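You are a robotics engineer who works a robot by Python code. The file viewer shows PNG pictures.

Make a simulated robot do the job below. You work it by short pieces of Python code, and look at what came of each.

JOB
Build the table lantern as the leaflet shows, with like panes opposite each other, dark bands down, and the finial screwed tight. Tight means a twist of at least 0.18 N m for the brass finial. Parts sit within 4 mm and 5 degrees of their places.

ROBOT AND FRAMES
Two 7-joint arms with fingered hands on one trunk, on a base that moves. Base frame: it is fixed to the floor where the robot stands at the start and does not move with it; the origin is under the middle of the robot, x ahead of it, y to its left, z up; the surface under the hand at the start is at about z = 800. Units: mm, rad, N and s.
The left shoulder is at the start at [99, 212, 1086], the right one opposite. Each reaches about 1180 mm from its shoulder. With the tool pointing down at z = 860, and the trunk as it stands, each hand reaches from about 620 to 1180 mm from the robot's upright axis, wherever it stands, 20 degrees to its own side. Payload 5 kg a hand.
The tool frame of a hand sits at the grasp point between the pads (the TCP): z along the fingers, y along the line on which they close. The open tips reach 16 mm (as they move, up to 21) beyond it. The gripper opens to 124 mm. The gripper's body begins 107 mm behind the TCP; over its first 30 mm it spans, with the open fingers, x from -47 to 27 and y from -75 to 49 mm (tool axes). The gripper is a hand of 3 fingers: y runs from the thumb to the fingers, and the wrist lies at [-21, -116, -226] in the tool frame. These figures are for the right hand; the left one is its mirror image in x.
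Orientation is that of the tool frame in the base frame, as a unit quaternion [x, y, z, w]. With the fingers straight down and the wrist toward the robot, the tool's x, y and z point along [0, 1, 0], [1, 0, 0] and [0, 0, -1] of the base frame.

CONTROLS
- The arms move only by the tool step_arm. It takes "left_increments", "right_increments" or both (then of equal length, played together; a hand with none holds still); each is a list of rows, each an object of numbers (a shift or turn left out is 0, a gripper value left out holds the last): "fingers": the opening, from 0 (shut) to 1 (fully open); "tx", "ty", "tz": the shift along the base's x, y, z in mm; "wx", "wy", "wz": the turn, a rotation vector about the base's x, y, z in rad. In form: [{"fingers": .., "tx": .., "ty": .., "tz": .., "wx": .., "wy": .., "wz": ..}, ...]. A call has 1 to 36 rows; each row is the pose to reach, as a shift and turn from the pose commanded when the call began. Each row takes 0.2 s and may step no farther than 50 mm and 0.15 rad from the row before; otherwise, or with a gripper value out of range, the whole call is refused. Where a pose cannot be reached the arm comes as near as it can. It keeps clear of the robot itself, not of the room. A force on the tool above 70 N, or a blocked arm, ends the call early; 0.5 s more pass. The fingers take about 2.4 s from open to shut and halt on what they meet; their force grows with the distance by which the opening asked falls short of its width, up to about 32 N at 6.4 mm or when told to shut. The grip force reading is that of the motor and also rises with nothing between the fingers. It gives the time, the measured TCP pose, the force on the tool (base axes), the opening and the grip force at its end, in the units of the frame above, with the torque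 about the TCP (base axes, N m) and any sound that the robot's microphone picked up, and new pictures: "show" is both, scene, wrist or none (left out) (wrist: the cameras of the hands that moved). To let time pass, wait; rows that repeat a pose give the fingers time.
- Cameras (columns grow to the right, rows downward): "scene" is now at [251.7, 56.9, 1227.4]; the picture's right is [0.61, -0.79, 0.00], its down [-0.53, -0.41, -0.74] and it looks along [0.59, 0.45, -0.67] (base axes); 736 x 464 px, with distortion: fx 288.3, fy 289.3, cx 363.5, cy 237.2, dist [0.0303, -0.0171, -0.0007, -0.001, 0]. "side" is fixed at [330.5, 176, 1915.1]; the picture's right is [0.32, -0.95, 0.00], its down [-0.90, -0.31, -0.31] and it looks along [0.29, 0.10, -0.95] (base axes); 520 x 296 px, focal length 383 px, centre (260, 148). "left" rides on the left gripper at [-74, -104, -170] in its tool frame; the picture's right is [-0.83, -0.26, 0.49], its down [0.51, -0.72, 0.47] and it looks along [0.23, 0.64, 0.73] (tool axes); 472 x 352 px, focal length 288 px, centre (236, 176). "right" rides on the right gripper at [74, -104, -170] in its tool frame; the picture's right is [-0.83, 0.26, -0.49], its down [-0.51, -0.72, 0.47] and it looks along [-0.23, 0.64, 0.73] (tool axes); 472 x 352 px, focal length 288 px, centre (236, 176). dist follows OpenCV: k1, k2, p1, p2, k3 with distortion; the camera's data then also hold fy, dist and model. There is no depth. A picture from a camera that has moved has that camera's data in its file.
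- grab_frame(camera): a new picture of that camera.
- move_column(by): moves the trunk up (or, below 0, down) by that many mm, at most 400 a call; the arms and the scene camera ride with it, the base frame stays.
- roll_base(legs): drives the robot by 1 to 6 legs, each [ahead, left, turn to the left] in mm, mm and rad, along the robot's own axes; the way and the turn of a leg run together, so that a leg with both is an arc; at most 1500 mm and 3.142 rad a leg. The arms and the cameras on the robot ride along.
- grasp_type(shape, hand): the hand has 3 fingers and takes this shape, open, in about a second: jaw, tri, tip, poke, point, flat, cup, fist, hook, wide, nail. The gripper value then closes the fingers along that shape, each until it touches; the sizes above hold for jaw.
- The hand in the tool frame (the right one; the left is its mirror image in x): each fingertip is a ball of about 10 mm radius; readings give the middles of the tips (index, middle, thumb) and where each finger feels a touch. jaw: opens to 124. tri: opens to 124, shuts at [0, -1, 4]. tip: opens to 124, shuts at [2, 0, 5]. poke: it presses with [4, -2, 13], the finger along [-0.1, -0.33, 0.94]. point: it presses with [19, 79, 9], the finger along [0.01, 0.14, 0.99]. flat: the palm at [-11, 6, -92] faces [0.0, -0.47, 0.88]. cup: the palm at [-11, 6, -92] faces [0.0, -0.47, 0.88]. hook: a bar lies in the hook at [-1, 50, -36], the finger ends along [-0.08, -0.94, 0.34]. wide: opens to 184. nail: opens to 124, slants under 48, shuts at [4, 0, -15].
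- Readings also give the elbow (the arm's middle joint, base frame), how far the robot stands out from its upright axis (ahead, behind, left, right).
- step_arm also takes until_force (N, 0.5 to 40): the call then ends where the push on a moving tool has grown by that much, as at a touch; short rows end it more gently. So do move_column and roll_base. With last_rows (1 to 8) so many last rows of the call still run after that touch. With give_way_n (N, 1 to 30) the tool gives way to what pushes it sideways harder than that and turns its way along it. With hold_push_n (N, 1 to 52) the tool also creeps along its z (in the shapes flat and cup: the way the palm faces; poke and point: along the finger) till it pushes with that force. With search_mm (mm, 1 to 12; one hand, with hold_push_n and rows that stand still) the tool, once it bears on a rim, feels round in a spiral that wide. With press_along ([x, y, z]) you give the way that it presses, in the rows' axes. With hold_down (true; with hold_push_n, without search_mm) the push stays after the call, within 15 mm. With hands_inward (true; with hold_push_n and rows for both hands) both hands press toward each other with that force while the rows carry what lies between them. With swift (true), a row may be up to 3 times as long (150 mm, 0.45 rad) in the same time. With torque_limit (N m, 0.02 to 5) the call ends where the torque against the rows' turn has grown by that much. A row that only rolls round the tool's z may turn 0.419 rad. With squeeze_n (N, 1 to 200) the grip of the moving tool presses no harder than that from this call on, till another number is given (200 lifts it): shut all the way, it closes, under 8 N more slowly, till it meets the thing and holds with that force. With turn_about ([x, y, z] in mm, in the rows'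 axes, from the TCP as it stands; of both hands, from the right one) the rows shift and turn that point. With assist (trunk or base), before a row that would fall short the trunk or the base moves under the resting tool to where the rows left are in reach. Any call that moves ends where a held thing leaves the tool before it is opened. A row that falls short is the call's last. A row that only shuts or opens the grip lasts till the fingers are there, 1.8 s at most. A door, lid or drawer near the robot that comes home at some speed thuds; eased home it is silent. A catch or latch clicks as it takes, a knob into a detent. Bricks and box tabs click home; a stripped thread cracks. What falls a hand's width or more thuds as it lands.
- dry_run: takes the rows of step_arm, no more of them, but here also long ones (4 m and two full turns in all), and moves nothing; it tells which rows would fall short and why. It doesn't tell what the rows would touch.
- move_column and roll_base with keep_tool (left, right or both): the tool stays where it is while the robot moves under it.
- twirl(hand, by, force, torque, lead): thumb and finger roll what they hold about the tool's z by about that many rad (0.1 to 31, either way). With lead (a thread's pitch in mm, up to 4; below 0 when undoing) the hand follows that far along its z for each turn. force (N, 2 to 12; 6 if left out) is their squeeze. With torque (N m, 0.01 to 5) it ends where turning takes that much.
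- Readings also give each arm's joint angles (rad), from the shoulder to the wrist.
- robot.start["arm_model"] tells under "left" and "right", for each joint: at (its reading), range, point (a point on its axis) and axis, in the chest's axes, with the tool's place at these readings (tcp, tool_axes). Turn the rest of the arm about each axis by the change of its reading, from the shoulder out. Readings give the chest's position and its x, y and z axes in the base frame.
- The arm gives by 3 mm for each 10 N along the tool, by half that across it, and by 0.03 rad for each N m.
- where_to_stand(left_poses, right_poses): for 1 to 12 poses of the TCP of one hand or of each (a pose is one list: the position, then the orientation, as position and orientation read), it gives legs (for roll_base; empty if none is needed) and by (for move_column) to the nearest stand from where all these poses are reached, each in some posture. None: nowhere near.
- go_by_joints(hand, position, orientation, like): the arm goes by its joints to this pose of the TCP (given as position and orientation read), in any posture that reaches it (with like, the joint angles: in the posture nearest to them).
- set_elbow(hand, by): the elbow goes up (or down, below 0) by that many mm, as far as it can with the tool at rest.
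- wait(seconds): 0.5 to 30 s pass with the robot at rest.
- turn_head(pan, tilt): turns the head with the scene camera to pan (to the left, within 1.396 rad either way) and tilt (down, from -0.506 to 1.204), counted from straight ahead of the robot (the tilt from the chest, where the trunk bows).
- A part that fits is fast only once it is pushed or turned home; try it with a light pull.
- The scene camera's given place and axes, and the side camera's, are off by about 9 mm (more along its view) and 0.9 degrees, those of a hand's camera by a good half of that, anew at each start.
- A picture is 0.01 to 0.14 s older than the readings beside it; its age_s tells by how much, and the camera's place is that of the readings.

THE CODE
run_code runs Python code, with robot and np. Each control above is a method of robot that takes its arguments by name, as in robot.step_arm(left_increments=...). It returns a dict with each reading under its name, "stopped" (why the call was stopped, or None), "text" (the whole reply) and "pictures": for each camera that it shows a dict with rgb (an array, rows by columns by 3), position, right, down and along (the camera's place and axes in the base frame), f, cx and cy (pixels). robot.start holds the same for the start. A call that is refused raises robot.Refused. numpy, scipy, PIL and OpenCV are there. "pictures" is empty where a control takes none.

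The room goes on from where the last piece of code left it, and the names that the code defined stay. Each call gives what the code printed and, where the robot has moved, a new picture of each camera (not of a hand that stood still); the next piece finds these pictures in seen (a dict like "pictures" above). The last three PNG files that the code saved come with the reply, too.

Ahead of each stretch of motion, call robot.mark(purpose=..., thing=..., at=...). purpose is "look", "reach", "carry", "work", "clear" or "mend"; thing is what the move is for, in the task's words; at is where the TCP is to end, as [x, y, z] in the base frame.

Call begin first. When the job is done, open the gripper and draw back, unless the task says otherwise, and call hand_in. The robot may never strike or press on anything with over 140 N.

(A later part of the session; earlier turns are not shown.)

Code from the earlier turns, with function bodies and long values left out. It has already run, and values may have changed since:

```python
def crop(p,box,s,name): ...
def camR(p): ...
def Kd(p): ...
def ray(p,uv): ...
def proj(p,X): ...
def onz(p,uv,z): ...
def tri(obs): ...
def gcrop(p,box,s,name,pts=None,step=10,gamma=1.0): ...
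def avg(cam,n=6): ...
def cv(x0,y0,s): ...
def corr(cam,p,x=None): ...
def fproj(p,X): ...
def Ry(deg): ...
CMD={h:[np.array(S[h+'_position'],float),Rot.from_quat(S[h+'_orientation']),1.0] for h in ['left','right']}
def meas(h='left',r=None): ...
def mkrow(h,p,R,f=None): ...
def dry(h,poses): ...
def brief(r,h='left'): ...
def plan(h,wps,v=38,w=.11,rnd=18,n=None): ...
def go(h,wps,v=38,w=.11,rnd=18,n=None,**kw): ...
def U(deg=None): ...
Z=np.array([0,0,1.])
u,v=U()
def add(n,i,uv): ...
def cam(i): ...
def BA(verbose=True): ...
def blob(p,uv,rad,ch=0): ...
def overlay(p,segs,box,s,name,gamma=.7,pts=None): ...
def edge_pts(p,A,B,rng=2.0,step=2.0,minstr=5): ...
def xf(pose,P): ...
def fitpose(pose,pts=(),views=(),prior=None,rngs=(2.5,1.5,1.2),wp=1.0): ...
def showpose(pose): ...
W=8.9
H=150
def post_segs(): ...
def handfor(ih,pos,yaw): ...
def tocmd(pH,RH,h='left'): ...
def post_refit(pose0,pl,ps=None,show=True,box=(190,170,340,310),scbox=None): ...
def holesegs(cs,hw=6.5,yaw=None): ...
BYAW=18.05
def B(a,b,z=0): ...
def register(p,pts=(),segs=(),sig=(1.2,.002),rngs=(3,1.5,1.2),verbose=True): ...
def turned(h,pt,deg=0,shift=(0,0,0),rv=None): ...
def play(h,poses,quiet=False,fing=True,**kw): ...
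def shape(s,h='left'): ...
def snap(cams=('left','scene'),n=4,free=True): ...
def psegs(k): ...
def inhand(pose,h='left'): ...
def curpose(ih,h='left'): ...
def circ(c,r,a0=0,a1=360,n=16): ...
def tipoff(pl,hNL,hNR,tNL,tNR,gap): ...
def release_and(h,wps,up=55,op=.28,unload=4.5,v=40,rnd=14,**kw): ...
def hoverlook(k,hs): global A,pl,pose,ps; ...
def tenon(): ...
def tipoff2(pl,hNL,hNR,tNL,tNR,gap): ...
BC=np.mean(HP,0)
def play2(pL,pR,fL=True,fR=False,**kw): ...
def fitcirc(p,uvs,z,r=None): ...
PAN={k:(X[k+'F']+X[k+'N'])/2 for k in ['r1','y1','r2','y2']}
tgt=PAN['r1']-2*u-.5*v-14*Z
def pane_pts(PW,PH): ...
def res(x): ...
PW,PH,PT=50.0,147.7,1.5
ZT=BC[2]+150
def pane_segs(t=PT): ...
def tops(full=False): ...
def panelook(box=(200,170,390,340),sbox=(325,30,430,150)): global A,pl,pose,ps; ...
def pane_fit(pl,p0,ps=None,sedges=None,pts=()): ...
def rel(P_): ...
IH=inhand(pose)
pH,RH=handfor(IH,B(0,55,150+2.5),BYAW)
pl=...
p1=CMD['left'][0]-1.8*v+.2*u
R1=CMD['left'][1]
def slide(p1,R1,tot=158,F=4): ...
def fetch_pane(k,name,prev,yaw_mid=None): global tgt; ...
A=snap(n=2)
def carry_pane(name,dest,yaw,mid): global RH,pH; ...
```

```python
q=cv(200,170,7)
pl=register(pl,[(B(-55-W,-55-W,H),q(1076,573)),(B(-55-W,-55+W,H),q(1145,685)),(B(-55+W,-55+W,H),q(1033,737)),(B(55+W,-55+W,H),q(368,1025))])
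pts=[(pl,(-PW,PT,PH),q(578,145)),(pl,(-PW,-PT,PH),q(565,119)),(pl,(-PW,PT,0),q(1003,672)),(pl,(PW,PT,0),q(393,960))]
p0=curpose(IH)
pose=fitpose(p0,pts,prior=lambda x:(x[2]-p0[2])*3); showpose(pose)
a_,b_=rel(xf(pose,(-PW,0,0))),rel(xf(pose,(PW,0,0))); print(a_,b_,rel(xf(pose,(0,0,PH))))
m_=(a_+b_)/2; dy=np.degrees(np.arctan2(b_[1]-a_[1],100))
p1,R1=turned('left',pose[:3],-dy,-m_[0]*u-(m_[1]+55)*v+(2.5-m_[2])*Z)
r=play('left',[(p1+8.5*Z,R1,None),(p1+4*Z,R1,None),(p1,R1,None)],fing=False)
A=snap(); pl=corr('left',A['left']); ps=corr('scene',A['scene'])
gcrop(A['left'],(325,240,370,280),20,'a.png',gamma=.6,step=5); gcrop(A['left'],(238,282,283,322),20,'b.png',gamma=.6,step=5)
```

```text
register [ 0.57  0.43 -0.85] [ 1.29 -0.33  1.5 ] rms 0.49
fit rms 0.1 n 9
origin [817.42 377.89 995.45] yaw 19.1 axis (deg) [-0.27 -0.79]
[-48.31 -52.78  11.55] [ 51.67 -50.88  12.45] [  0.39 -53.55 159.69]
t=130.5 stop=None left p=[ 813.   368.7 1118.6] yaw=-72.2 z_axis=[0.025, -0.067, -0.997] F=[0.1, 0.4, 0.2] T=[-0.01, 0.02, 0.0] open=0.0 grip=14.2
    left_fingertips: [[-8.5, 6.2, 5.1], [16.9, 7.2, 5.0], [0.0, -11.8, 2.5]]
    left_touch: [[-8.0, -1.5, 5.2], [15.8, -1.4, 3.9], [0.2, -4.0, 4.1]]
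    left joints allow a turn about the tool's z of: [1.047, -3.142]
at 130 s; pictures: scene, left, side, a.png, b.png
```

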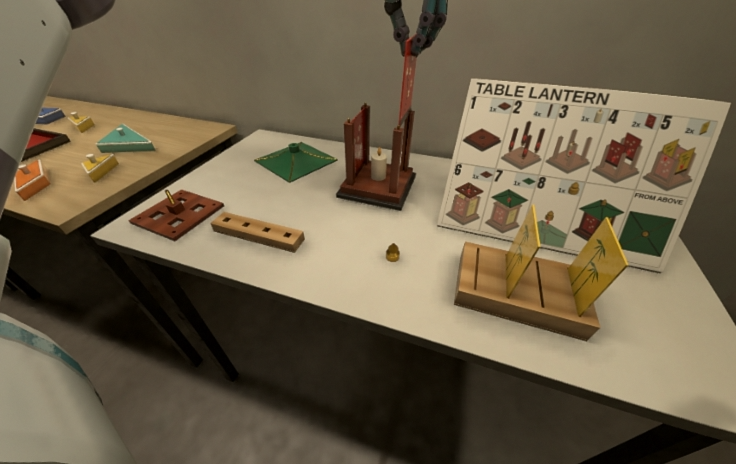

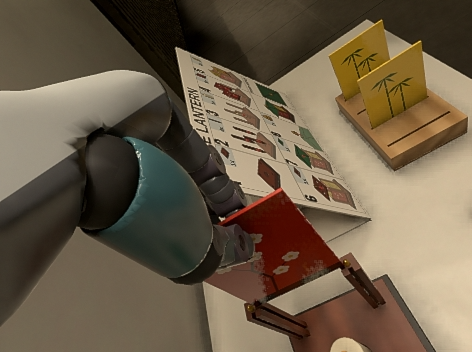

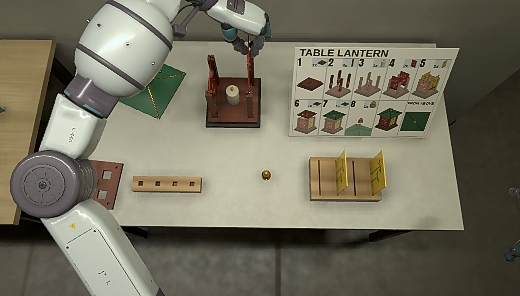

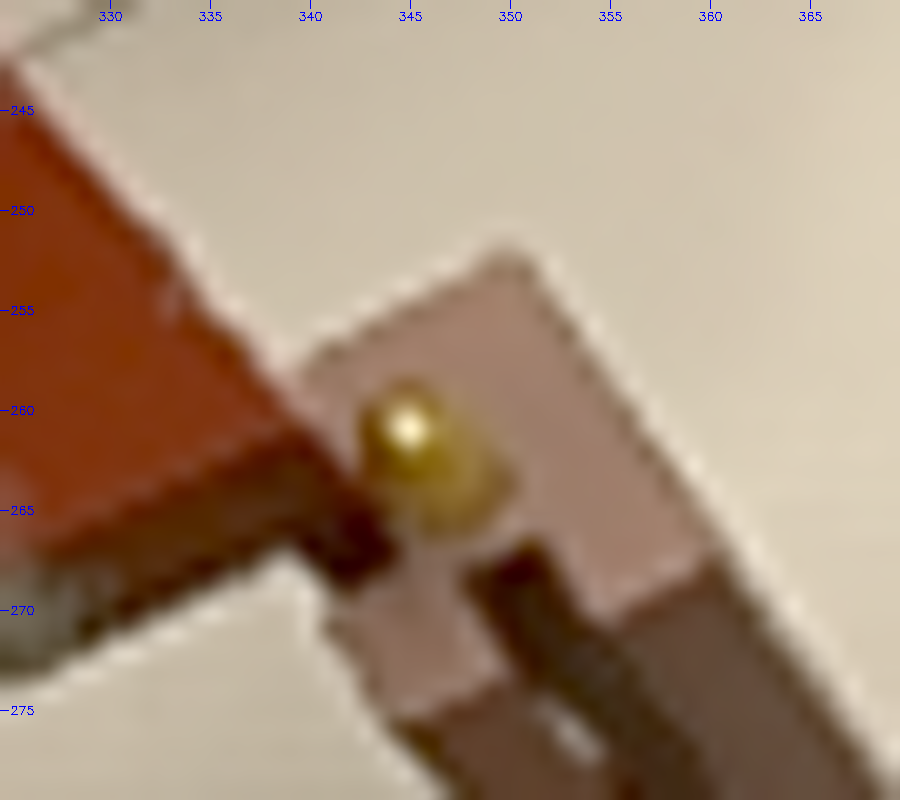

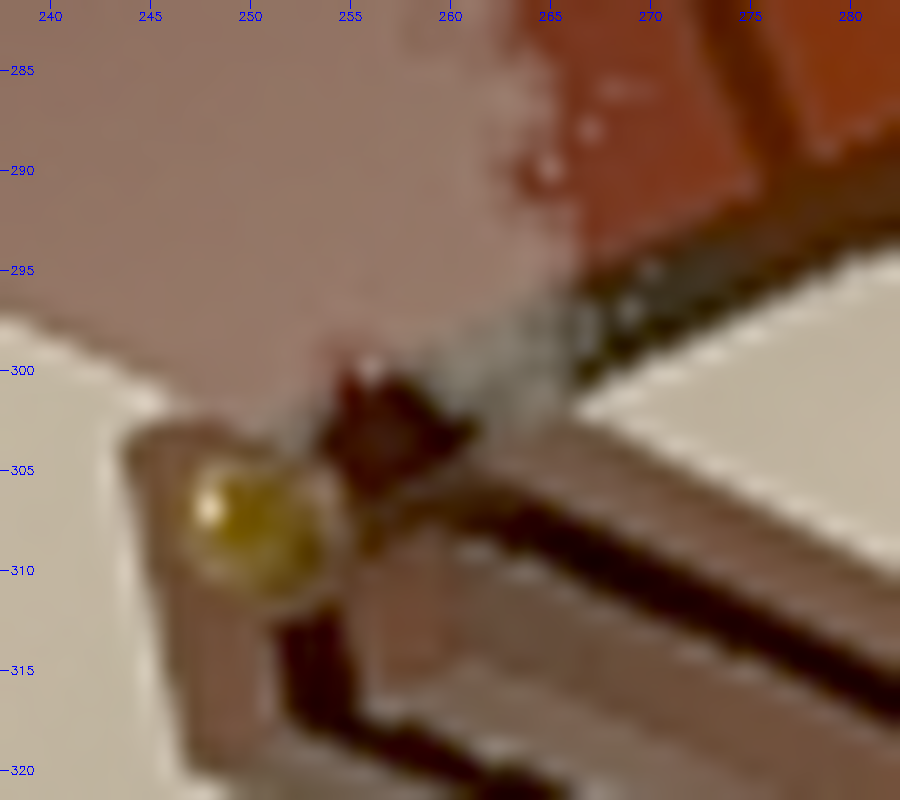

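```python
def endoff(pl,corners,edge,side,gap,ex,ey):
    """corners: (a,b,uv) of a post top in the pane's axes; edge: two pixels on the pane's lower edge; side: two on its side edge"""
    c=np.mean([onz(pl,uv,ZT)-a*W*ex-b*W*ey for a,b,uv in corners],0)
    e0,e1=[onz(pl,w,ZT+gap) for w in edge]; d=(e1-e0)/np.linalg.norm(e1-e0)
    t=((c-e0)@ex)/(d@ex); return c,((e0+t*d-c)@ey)-PT
qa=cv(325,240,20); qb=cv(238,282,20)
cn,on=endoff(pl,[(-1,-1,qa(512,235)),(-1,1,qa(718,555)),(1,1,qa(385,722))],[qa(280,545),qa(0,685)],None,2.5,u,v)
cf,of=endoff(pl,[(1,-1,qb(115,440)),(1,1,qb(188,770))],[qb(580,400),qb(900,245)],None,2.5,u,v)
e_n=onz(pl,(342.8,265.5),ZT+2.5); e_f=onz(pl,(255.6,306.6),ZT+2.5)
print(rel(cn),rel(cf),on,of,'u ends',(e_n-cn)@u,(e_f-cf)@u)
pl2=register(pl,[(B(-55-W,-55-W,H),qa(512,235)),(B(-55-W,-55+W,H),qa(718,555)),(B(-55+W,-55+W,H),qa(385,722)),(B(55+W,-55+W,H),qb(188,770)),(B(55+W,-55-W,H),qb(115,440))])
p0=np.r_[B(0,-55,152.5),0,0,np.radians(BYAW)]
pose=fitpose(p0,[],[(pl2,[((-PW+8,PT,0),(PW-12,PT,0)),((PW,PT,25),(PW,PT,75)),((-PW,-PT,15),(-PW,-PT,PH-4)),((-PW+2,-PT,PH),(-25,-PT,PH))])],prior=lambda x:np.r_[(x[2]-p0[2])*5,(x[3:5]-p0[3:5])*50],rngs=(2.5,1.5,1)); showpose(pose)
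print(rel(xf(pose,(-PW,0,0))),rel(xf(pose,(PW,0,0))),rel(xf(pose,(0,0,PH))))
overlay(pl2,[(xf(pose,a),xf(pose,b)) for a,b in pane_segs()]+tops(),(240,240,375,325),10,'b.png',gamma=.6)
```

```text
[-54.4  -56.26   0.  ] [ 55.95 -56.17   0.  ] -1.0938995334848212 -0.3209620330758165 u ends 4.459497596506538 -5.629575711460792
register [ 0.72  0.62 -0.24] [ 0.37 -0.78  0.03] rms 0.37
fit rms 0.17 n 115
origin [816.16 373.51 985.93] yaw 16.8 axis (deg) [-0.48  0.28]
[-50.86 -54.58   2.15] [ 49.12 -56.61   2.81] [ -1.82 -54.53 150.17]
at 130 s; pictures: b.png
```

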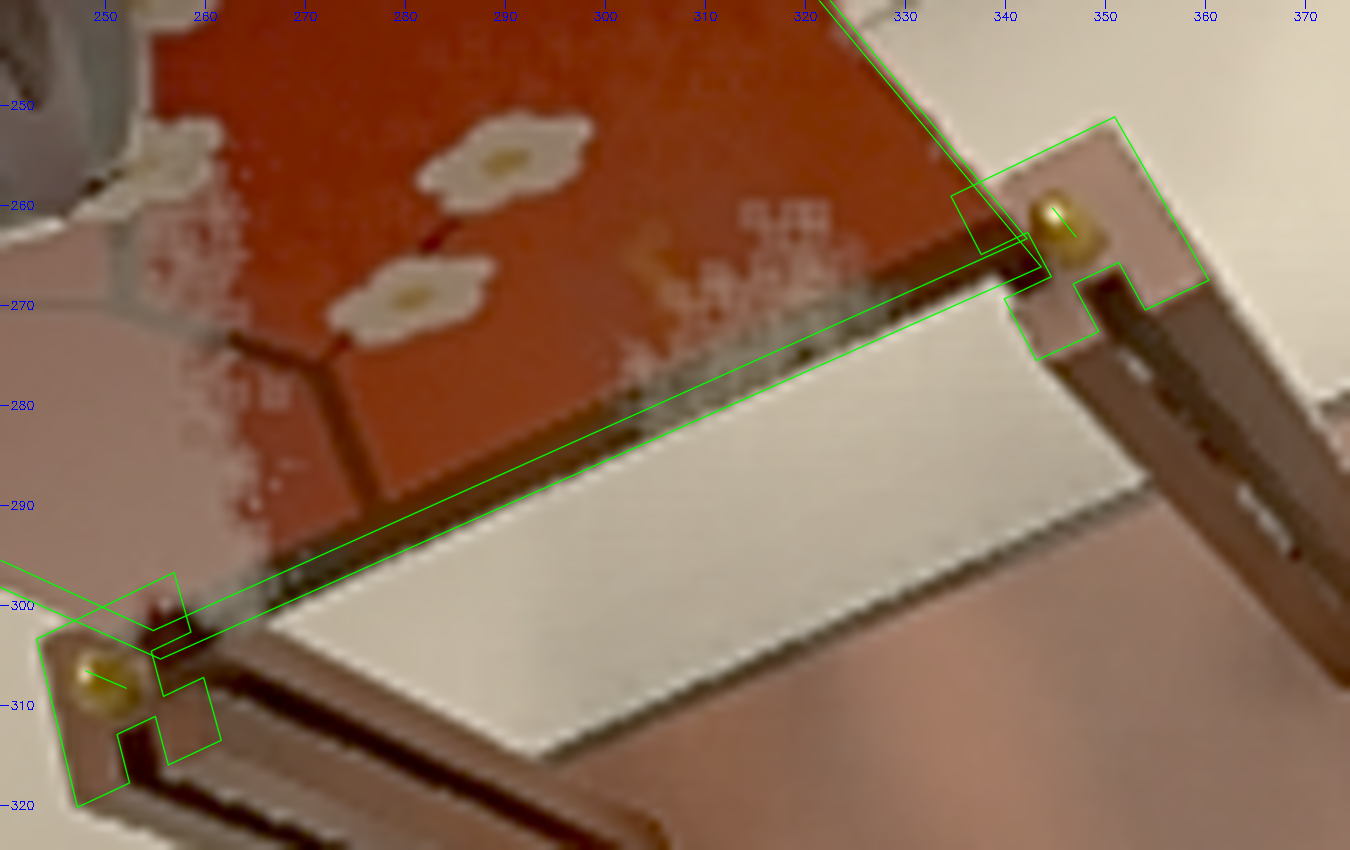

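```python
p1,R1=turned('left',B(0,-55,152),-.45,1.0*v+.6*u)
r=slide(p1,R1)
A=snap(n=2,free=False); gcrop(A['left'],(170,130,390,340),4,'a.png',gamma=.6); gcrop(A['scene'],(325,80,430,205),6,'c.png',gamma=.6)
```

```text
t=138.3 stop=stopped in row 19 (left hand): the force on the tool changed by as much as was asked; the commanded pose now lies on the row's line, as far along as the tool got left p=[813.  370.3 967.9] yaw=-72.5 z_axis=[0.024, -0.065, -0.998] F=[0.6, 0.2, 1.1] T=[-0.01, -0.02, -0.01] open=0.0 grip=14.5
    left_fingertips: [[-8.5, 6.2, 5.1], [16.9, 7.2, 5.0], [1.5, -11.1, 3.7]]
    left_touch: [[-7.8, -0.7, 5.2], [16.0, -0.2, 4.3], [1.0, -3.5, 3.8]]
    left joints allow a turn about the tool's z of: [1.745, -3.84]
    stopped in row 19 (left hand): the force on the tool changed by as much as was asked; the commanded pose now lies on the row's line, as far along as the tool got
sank 151.79999999999995
at 138 s; pictures: scene, left, side, a.png, c.png
```

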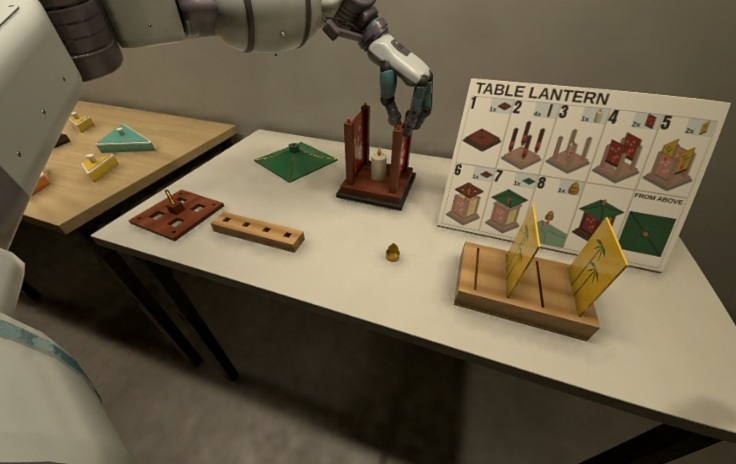

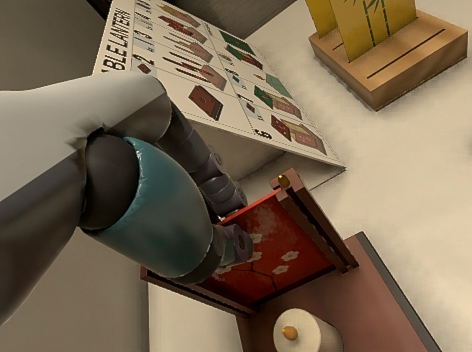

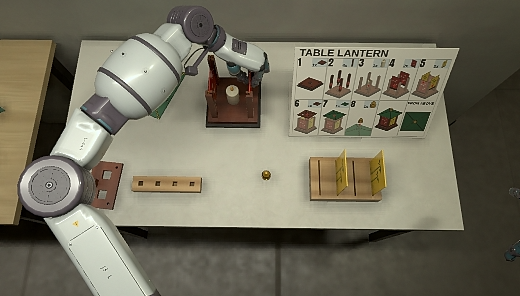

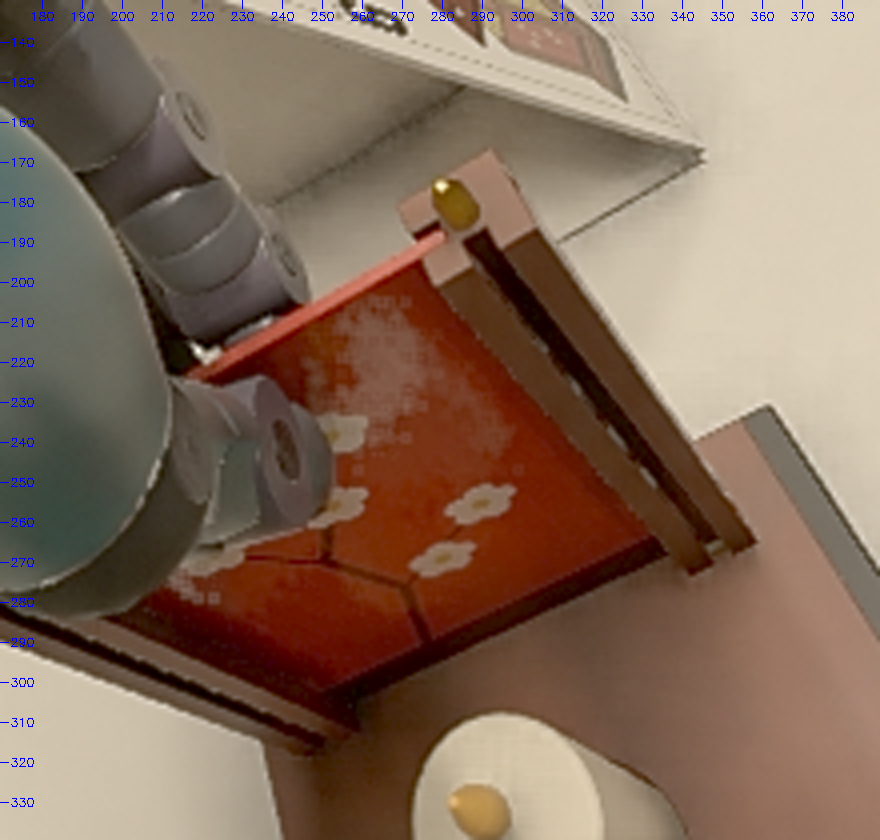

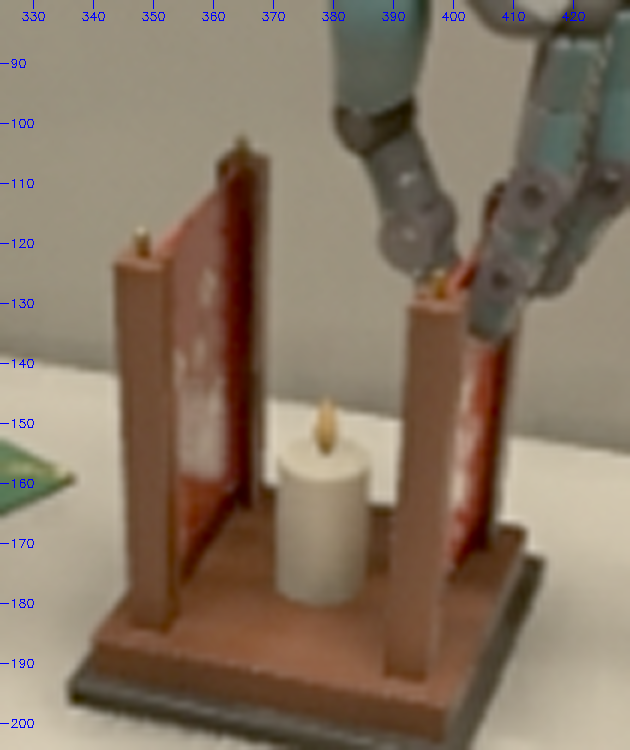

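```python
def fetch_pane(k,name,prev,mid=()):
    global tgt
    p,R=CMD['left'][0],CMD['left'][1]
    robot.mark(purpose='clear',thing=prev,at=(p+60*Z).tolist())
    play('left',[(p,R,.2)],quiet=True)
    tgt=PAN[k]-2*u-1.0*v-14*Z
    robot.mark(purpose='reach',thing=name,at=tgt.tolist())
    wps=[(p+68*Z,R,.2)]+list(mid)+[(tgt+85*Z+10*v,Ry(-72),.2),(tgt,Ry(-72),.18)]
    return go('left',wps,v=38,w=.125,rnd=11)
r=fetch_pane('y1','first yellow pane','second red pane',[(np.array([735,280,1040.]),Ry(-72),.2)])
assert not r['stopped']
pH,RH=handfor(IH,B(55,0,162),BYAW+90)
dry('left',[(tgt+200*Z,Ry(-72)),(pH-140*u-60*v+30*Z,Ry(0)),(pH,RH),(pH-80*Z,RH),(pH-163*Z,RH)])
A=snap(n=2); gcrop(A['left'],(170,130,390,340),4,'a.png',gamma=.6)
```

```text
t=143.4 stop=None left p=[658.   52.2 939.7] yaw=-71.9 z_axis=[0.0, 0.0, -1.0] F=[-0.8, 0.8, 0.0] T=[-0.01, -0.02, 0.02] open=22.0 grip=0.0
    left_fingertips: [[-7.4, 19.2, 5.7], [16.0, 20.9, 4.7], [-0.5, -21.6, 3.0]]
    left joints allow a turn about the tool's z of: [1.396, -1.745]
every row is in reach
left fingertips at the last pose, as now bent (base frame): [[876.0, 440.0, 962.0], [869.0, 463.0, 962.0], [835.0, 435.0, 961.0]]
at 143 s; pictures: scene, left, side, a.png
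```

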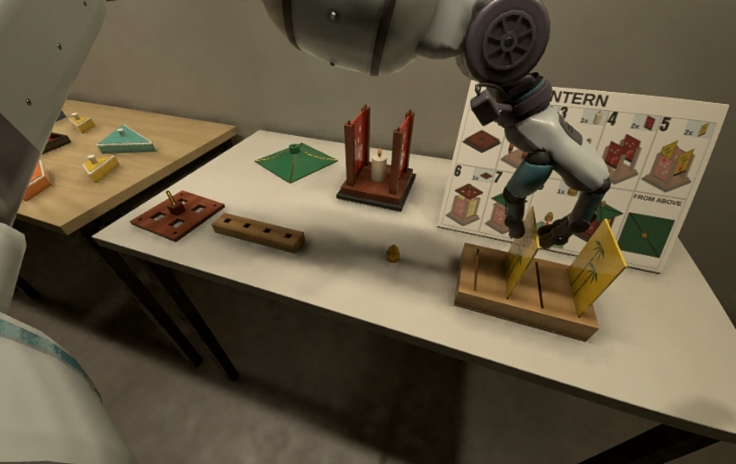

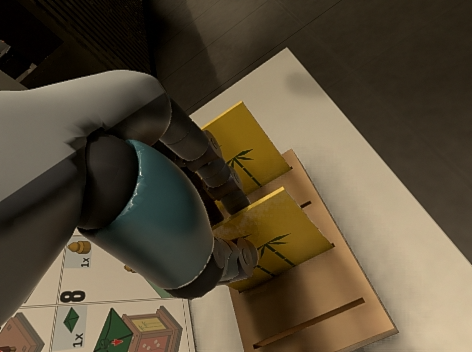

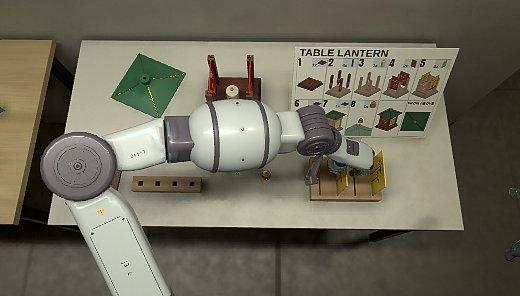

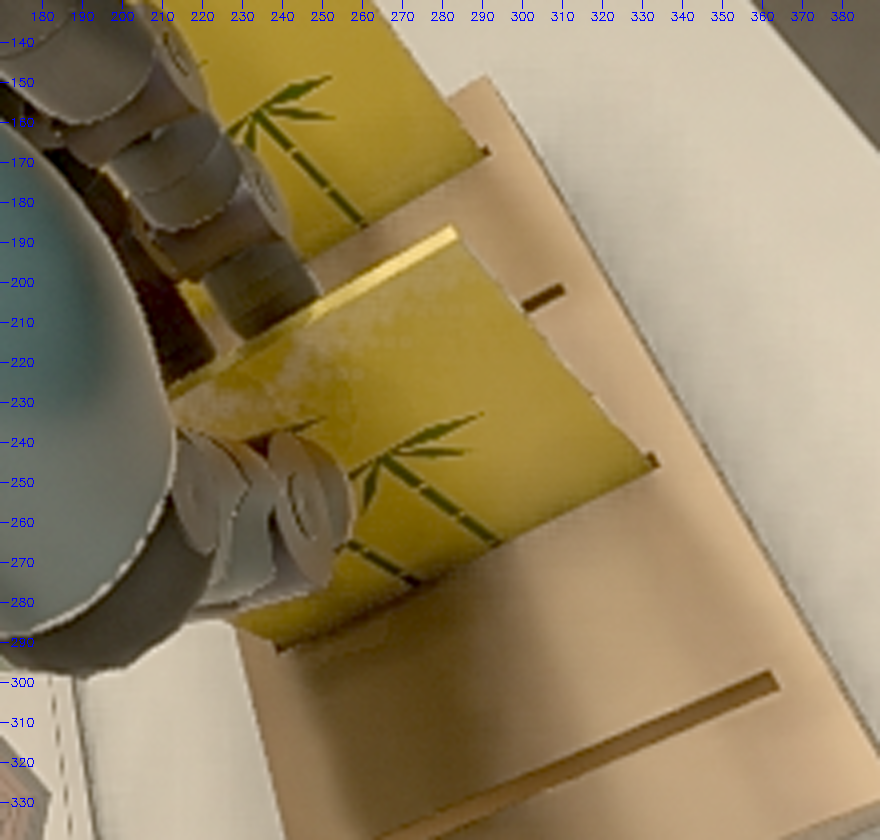

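```python
def carry_pane(name,dest,yaw,mid):
    global pH,RH
    play('left',[(tgt,Ry(-72),0.0)],squeeze_n=14,quiet=True)
    pH,RH=handfor(IH,dest+(150+12)*Z,yaw)
    robot.mark(purpose='carry',thing=name,at=(pH-162*Z).tolist())
    up=[(tgt+dz*Z,Ry(-72),None) for dz in [5,16,34,58]]
    c0=CMD['left'][0].copy(); CMD['left'][0]=tgt+58*Z
    rest=plan('left',[(tgt+115*Z+10*v,)]+mid(pH,RH)+[(pH+26*Z,RH),(pH,RH)],v=36,w=.12,rnd=12); CMD['left'][0]=c0
    print(np.array([[(a-BC)@u,(a-BC)@v,a[2]-IH[0][2]] for a,_,_ in up+rest]).round().T)
    return play('left',up+rest,fing=False)
r=carry_pane('first yellow pane',B(55,0),BYAW+90,lambda pH,RH:[(pH-190*u-100*v+32*Z,Ry(-10))])
panelook(sbox=(345,20,440,140))
```

```text
[[-250. -250. -250. -250. -250. -250. -245. -232. -220. -207. -195. -182. -170. -157. -145. -129. -100.  -69.  -38.   -8.   23.   51.   57.   57.]
 [-311. -311. -311. -311. -309. -305. -292. -271. -250. -229. -208. -187. -166. -144. -123. -103.  -86.  -70.  -54.  -38.  -22.   -7.   -4.   -4.]
 [ 810.  821.  839.  863.  874.  901.  925.  937.  948.  960.  971.  983.  994. 1006. 1017. 1027. 1027. 1026. 1025. 1024. 1023. 1019. 1004.  996.]]
t=149.9 stop=None left p=[ 853.5  442.4 1128.9] yaw=19.1 z_axis=[0.069, 0.017, -0.997] F=[0.1, 1.1, -0.8] T=[0.0, -0.03, -0.04] open=0.6 grip=13.7
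    left_fingertips: [[-8.8, 6.4, 5.0], [15.1, 9.1, 4.1], [-0.5, -11.2, 3.4]]
    left_touch: [[-7.4, -1.3, 3.9], [15.8, 0.7, 3.8], [-0.5, -2.3, 2.7]]
    left joints allow a turn about the tool's z of: [2.269, -1.571]
at 150 s; pictures: scene, left, side, a.png, b.png, c.png
```

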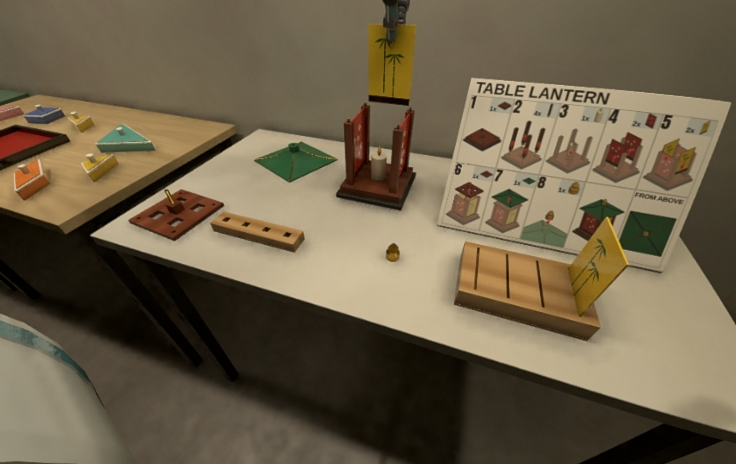

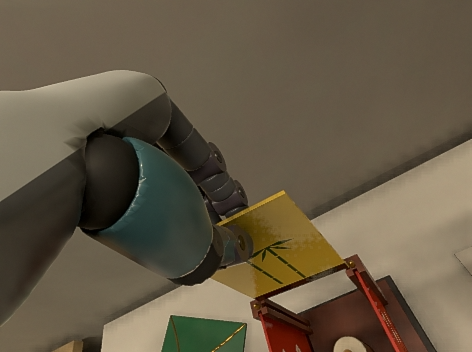

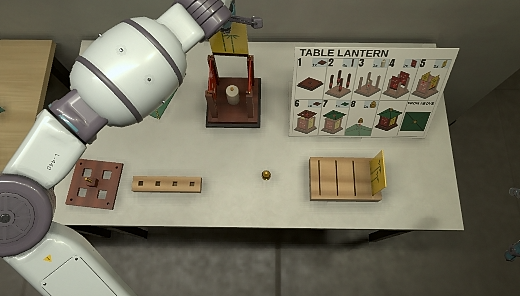

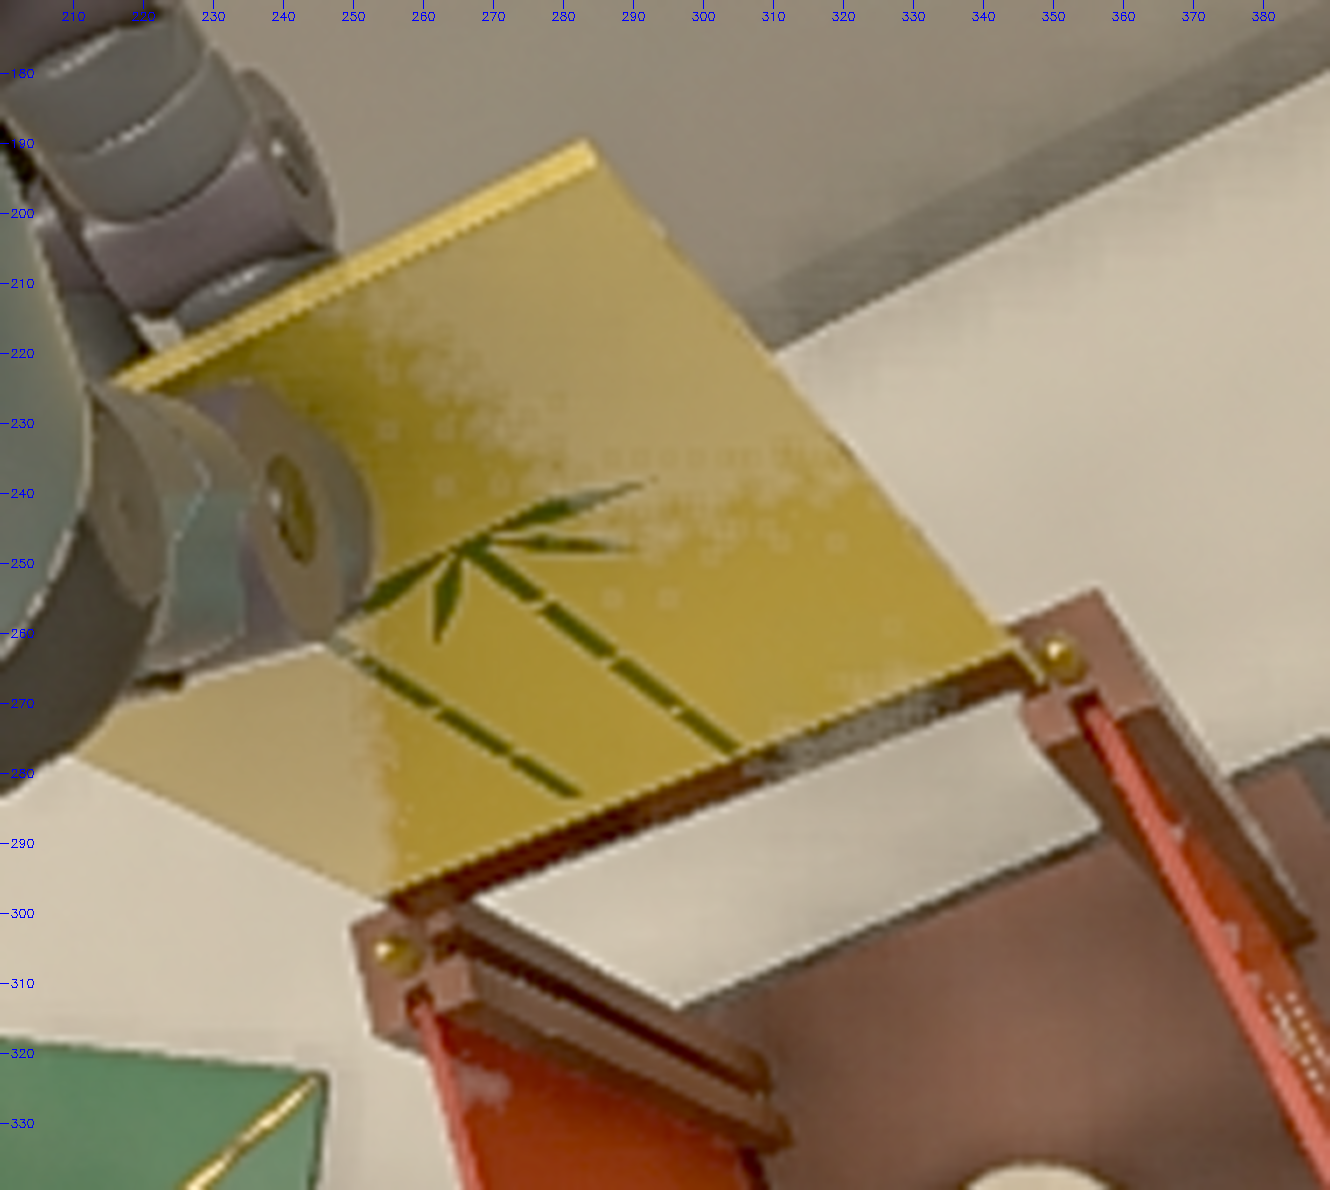

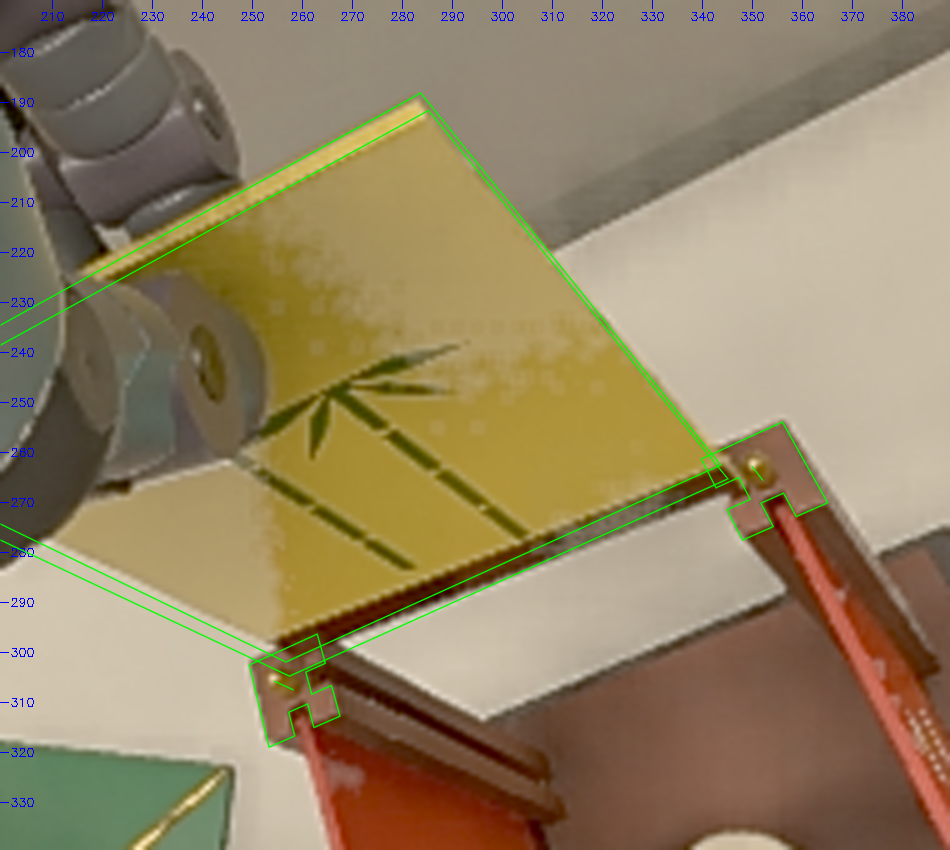

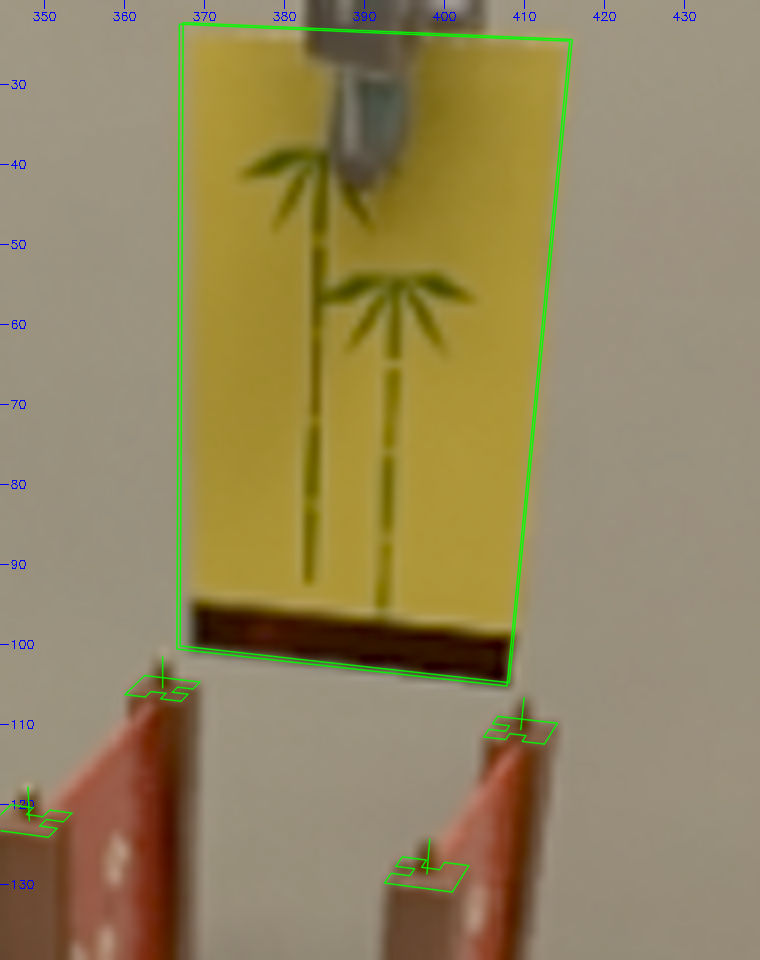

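```python
def pane_correct(regpts,pts,dest,yaw):
    global pl,pose,IH
    pl=register(pl,regpts); pts=[(pl,P_,w) for P_,w in pts]; p0=curpose(IH)
    pose=fitpose(p0,pts,prior=lambda x:(x[2]-p0[2])*3); showpose(pose)
    a_,b_=xf(pose,(-PW,0,0)),xf(pose,(PW,0,0)); print(rel(a_),rel(b_),rel(xf(pose,(0,0,PH))))
    dy=np.degrees(np.arctan2(*(b_-a_)[[1,0]]))-yaw
    return turned('left',pose[:3],-dy,dest+152.5*Z-pose[:3])
q=cv(200,170,7)
p1,R1=pane_correct([(B(55+W,-55-W,H),q(1097,588)),(B(55-W,-55-W,H),q(1160,705)),(B(55-W,-55+W,H),q(1031,745)),(B(55+W,55+W,H),q(351,927)),(B(55-W,55+W,H),q(373,1030)),(B(55-W,55-W,H),q(473,1003))],
  [((-PW,PT,PH),q(602,164)),((-PW,-PT,PH),q(588,136)),((-PW,PT,0),q(1040,686)),((PW,PT,0),q(415,920))],B(55,0),BYAW+90)
r=play('left',[(p1+9*Z,R1,None),(p1+5*Z,R1,None),(p1,R1,None)],fing=False)
A=snap(); pl=corr('left',A['left']); ps=corr('scene',A['scene'])
gcrop(A['left'],(325,242,370,282),20,'a.png',gamma=.6,step=5); gcrop(A['left'],(238,282,283,322),20,'b.png',gamma=.6,step=5);gcrop(A['scene'],(355,85,420,125),16,'c.png',gamma=.6,step=5)
```

```text
register [0.11 0.35 0.17] [0.76 0.53 1.36] rms 0.74
fit rms 0.24 n 9
origin [852.21 441.63 995.44] yaw 104.3 axis (deg) [0.44 1.02]
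[ 51.23 -51.84  12.76] [57.7  47.94 11.22] [ 56.35   0.21 159.66]
t=151.0 stop=None left p=[ 854.8  444.6 1120.2] yaw=22.5 z_axis=[0.063, 0.025, -0.998] F=[0.4, -0.2, -0.2] T=[0.01, -0.01, -0.02] open=0.0 grip=14.2
    left_fingertips: [[-7.8, 5.2, 4.9], [15.1, 9.1, 4.1], [-0.5, -11.2, 3.4]]
    left_touch: [[-7.6, -1.9, 4.5], [15.4, 0.3, 4.1], [-0.8, -3.3, 4.5]]
    left joints allow a turn about the tool's z of: [2.269, -1.571]
at 151 s; pictures: scene, left, side, a.png, b.png, c.png
```

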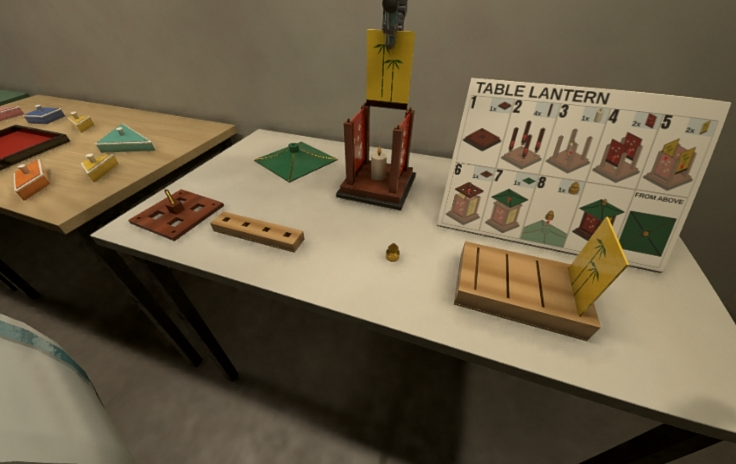

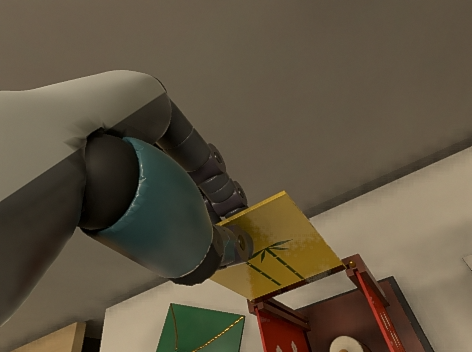

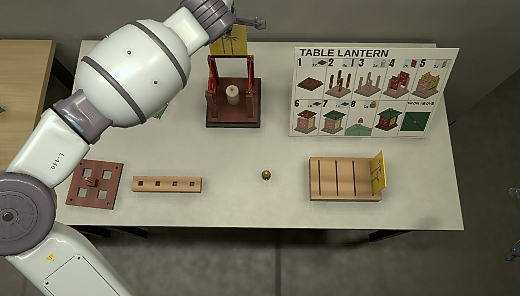

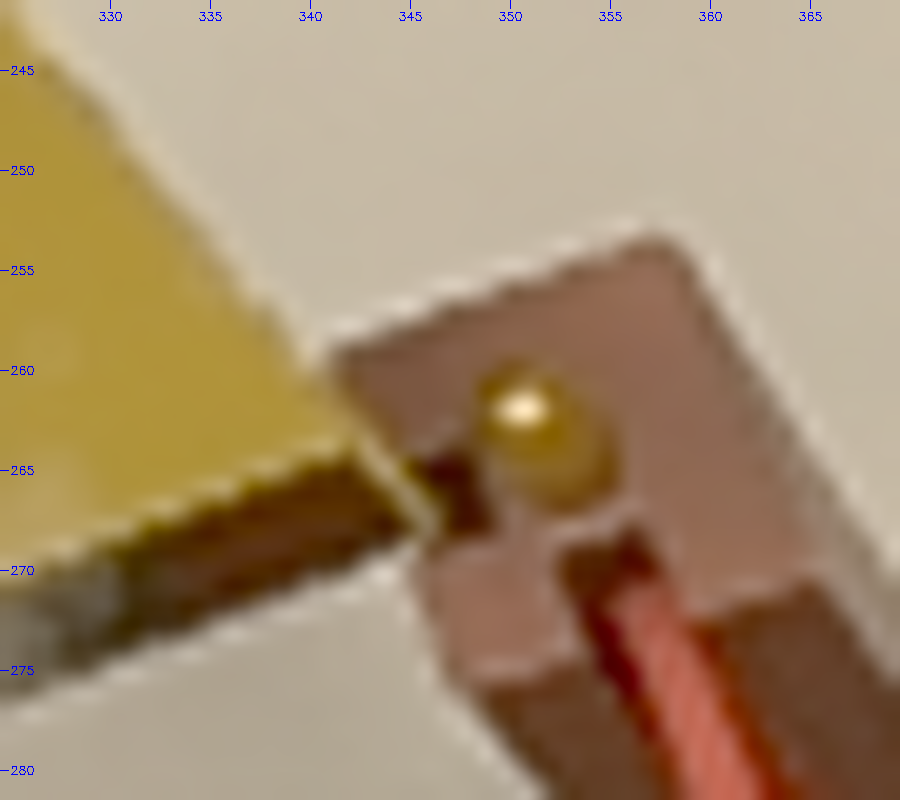

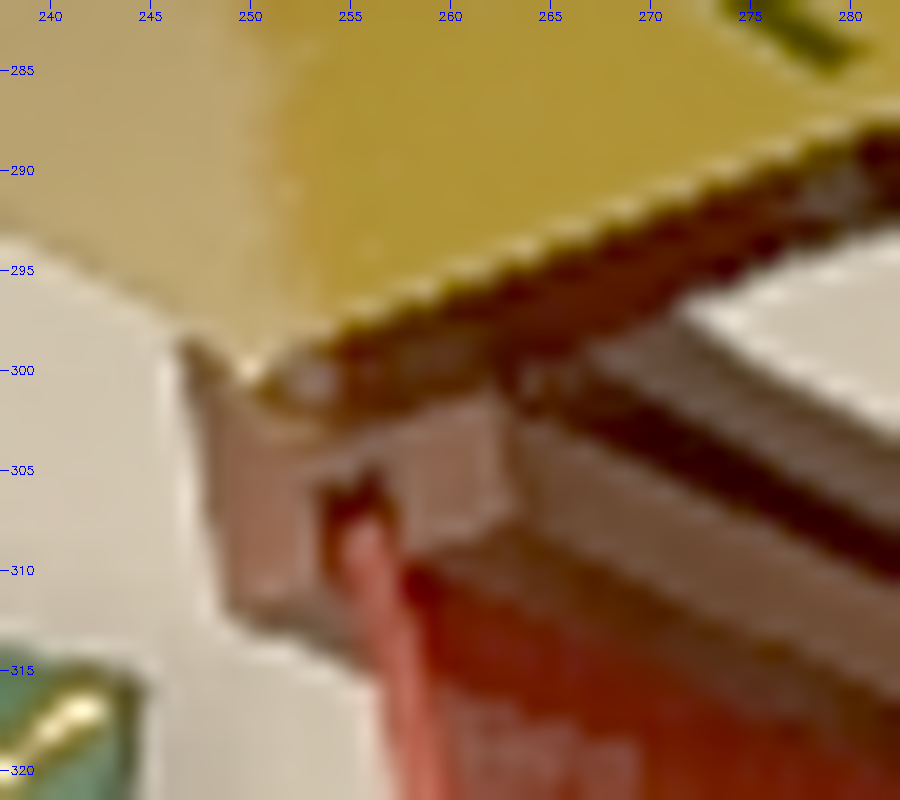

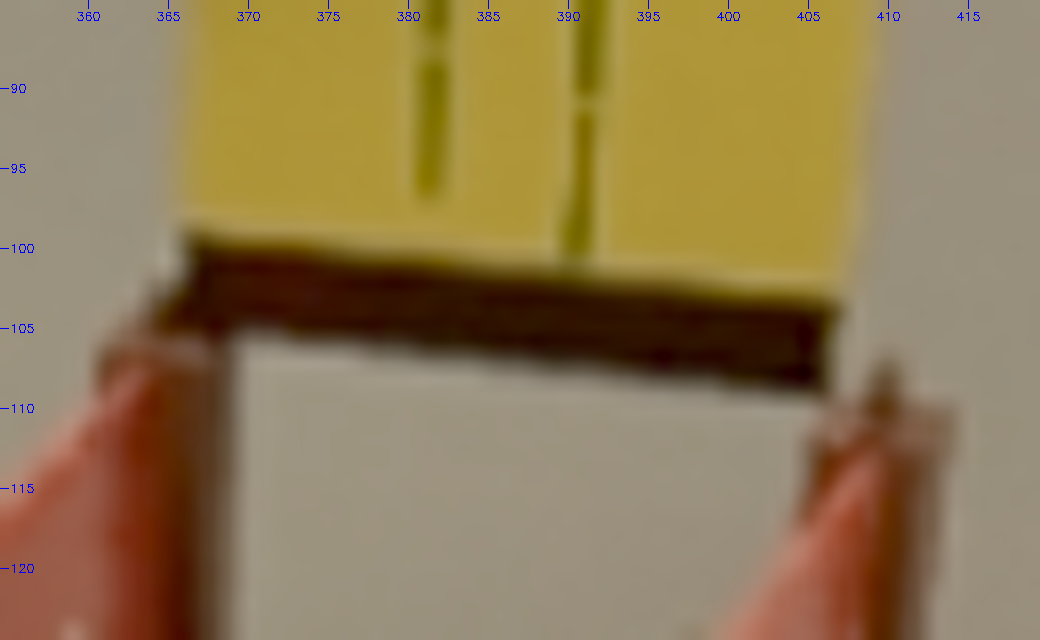

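```python
qa=cv(325,242,20); qb=cv(238,282,20)
cn,on=endoff(pl,[(-1,-1,qa(668,228)),(-1,1,qa(822,578)),(1,1,qa(472,688)),(1,-1,qa(325,352))],[qa(400,552),qa(0,705)],None,2.5,v,-u)
cf,of=endoff(pl,[(1,1,qb(226,605)),(-1,1,qb(520,520))],[qb(680,305),qb(900,228)],None,2.5,v,-u)
print(rel(cn),rel(cf),'toward robot',on,of)
e_n=onz(pl,qa(440,535),ZT+2.5); print('right end from post middle',(e_n-cn)@v)
# left end: meet of side edge and lower edge in the picture
def meet(a,b,c,d):
    a,b,c,d=map(np.array,(a,b,c,d)); t=np.linalg.solve(np.array([b-a,c-d]).T,c-a)[0]; return a+t*(b-a)
w=meet(qb(0,238),qb(178,340),qb(680,305),qb(900,228)); print(w,(onz(pl,w,ZT+2.5)-cf)@v)
gcrop(A['left'],(200,170,390,340),7,'a.png',gamma=.6,pts=[w])
```

```text
[ 55.9  -55.79   0.  ] [56.26 54.49  0.  ] toward robot 0.6852888347238446 1.0052895911759663
right end from post middle 6.789755307205595
[254.02 302.87] -0.30978957048010813
at 151 s; pictures: a.png
```

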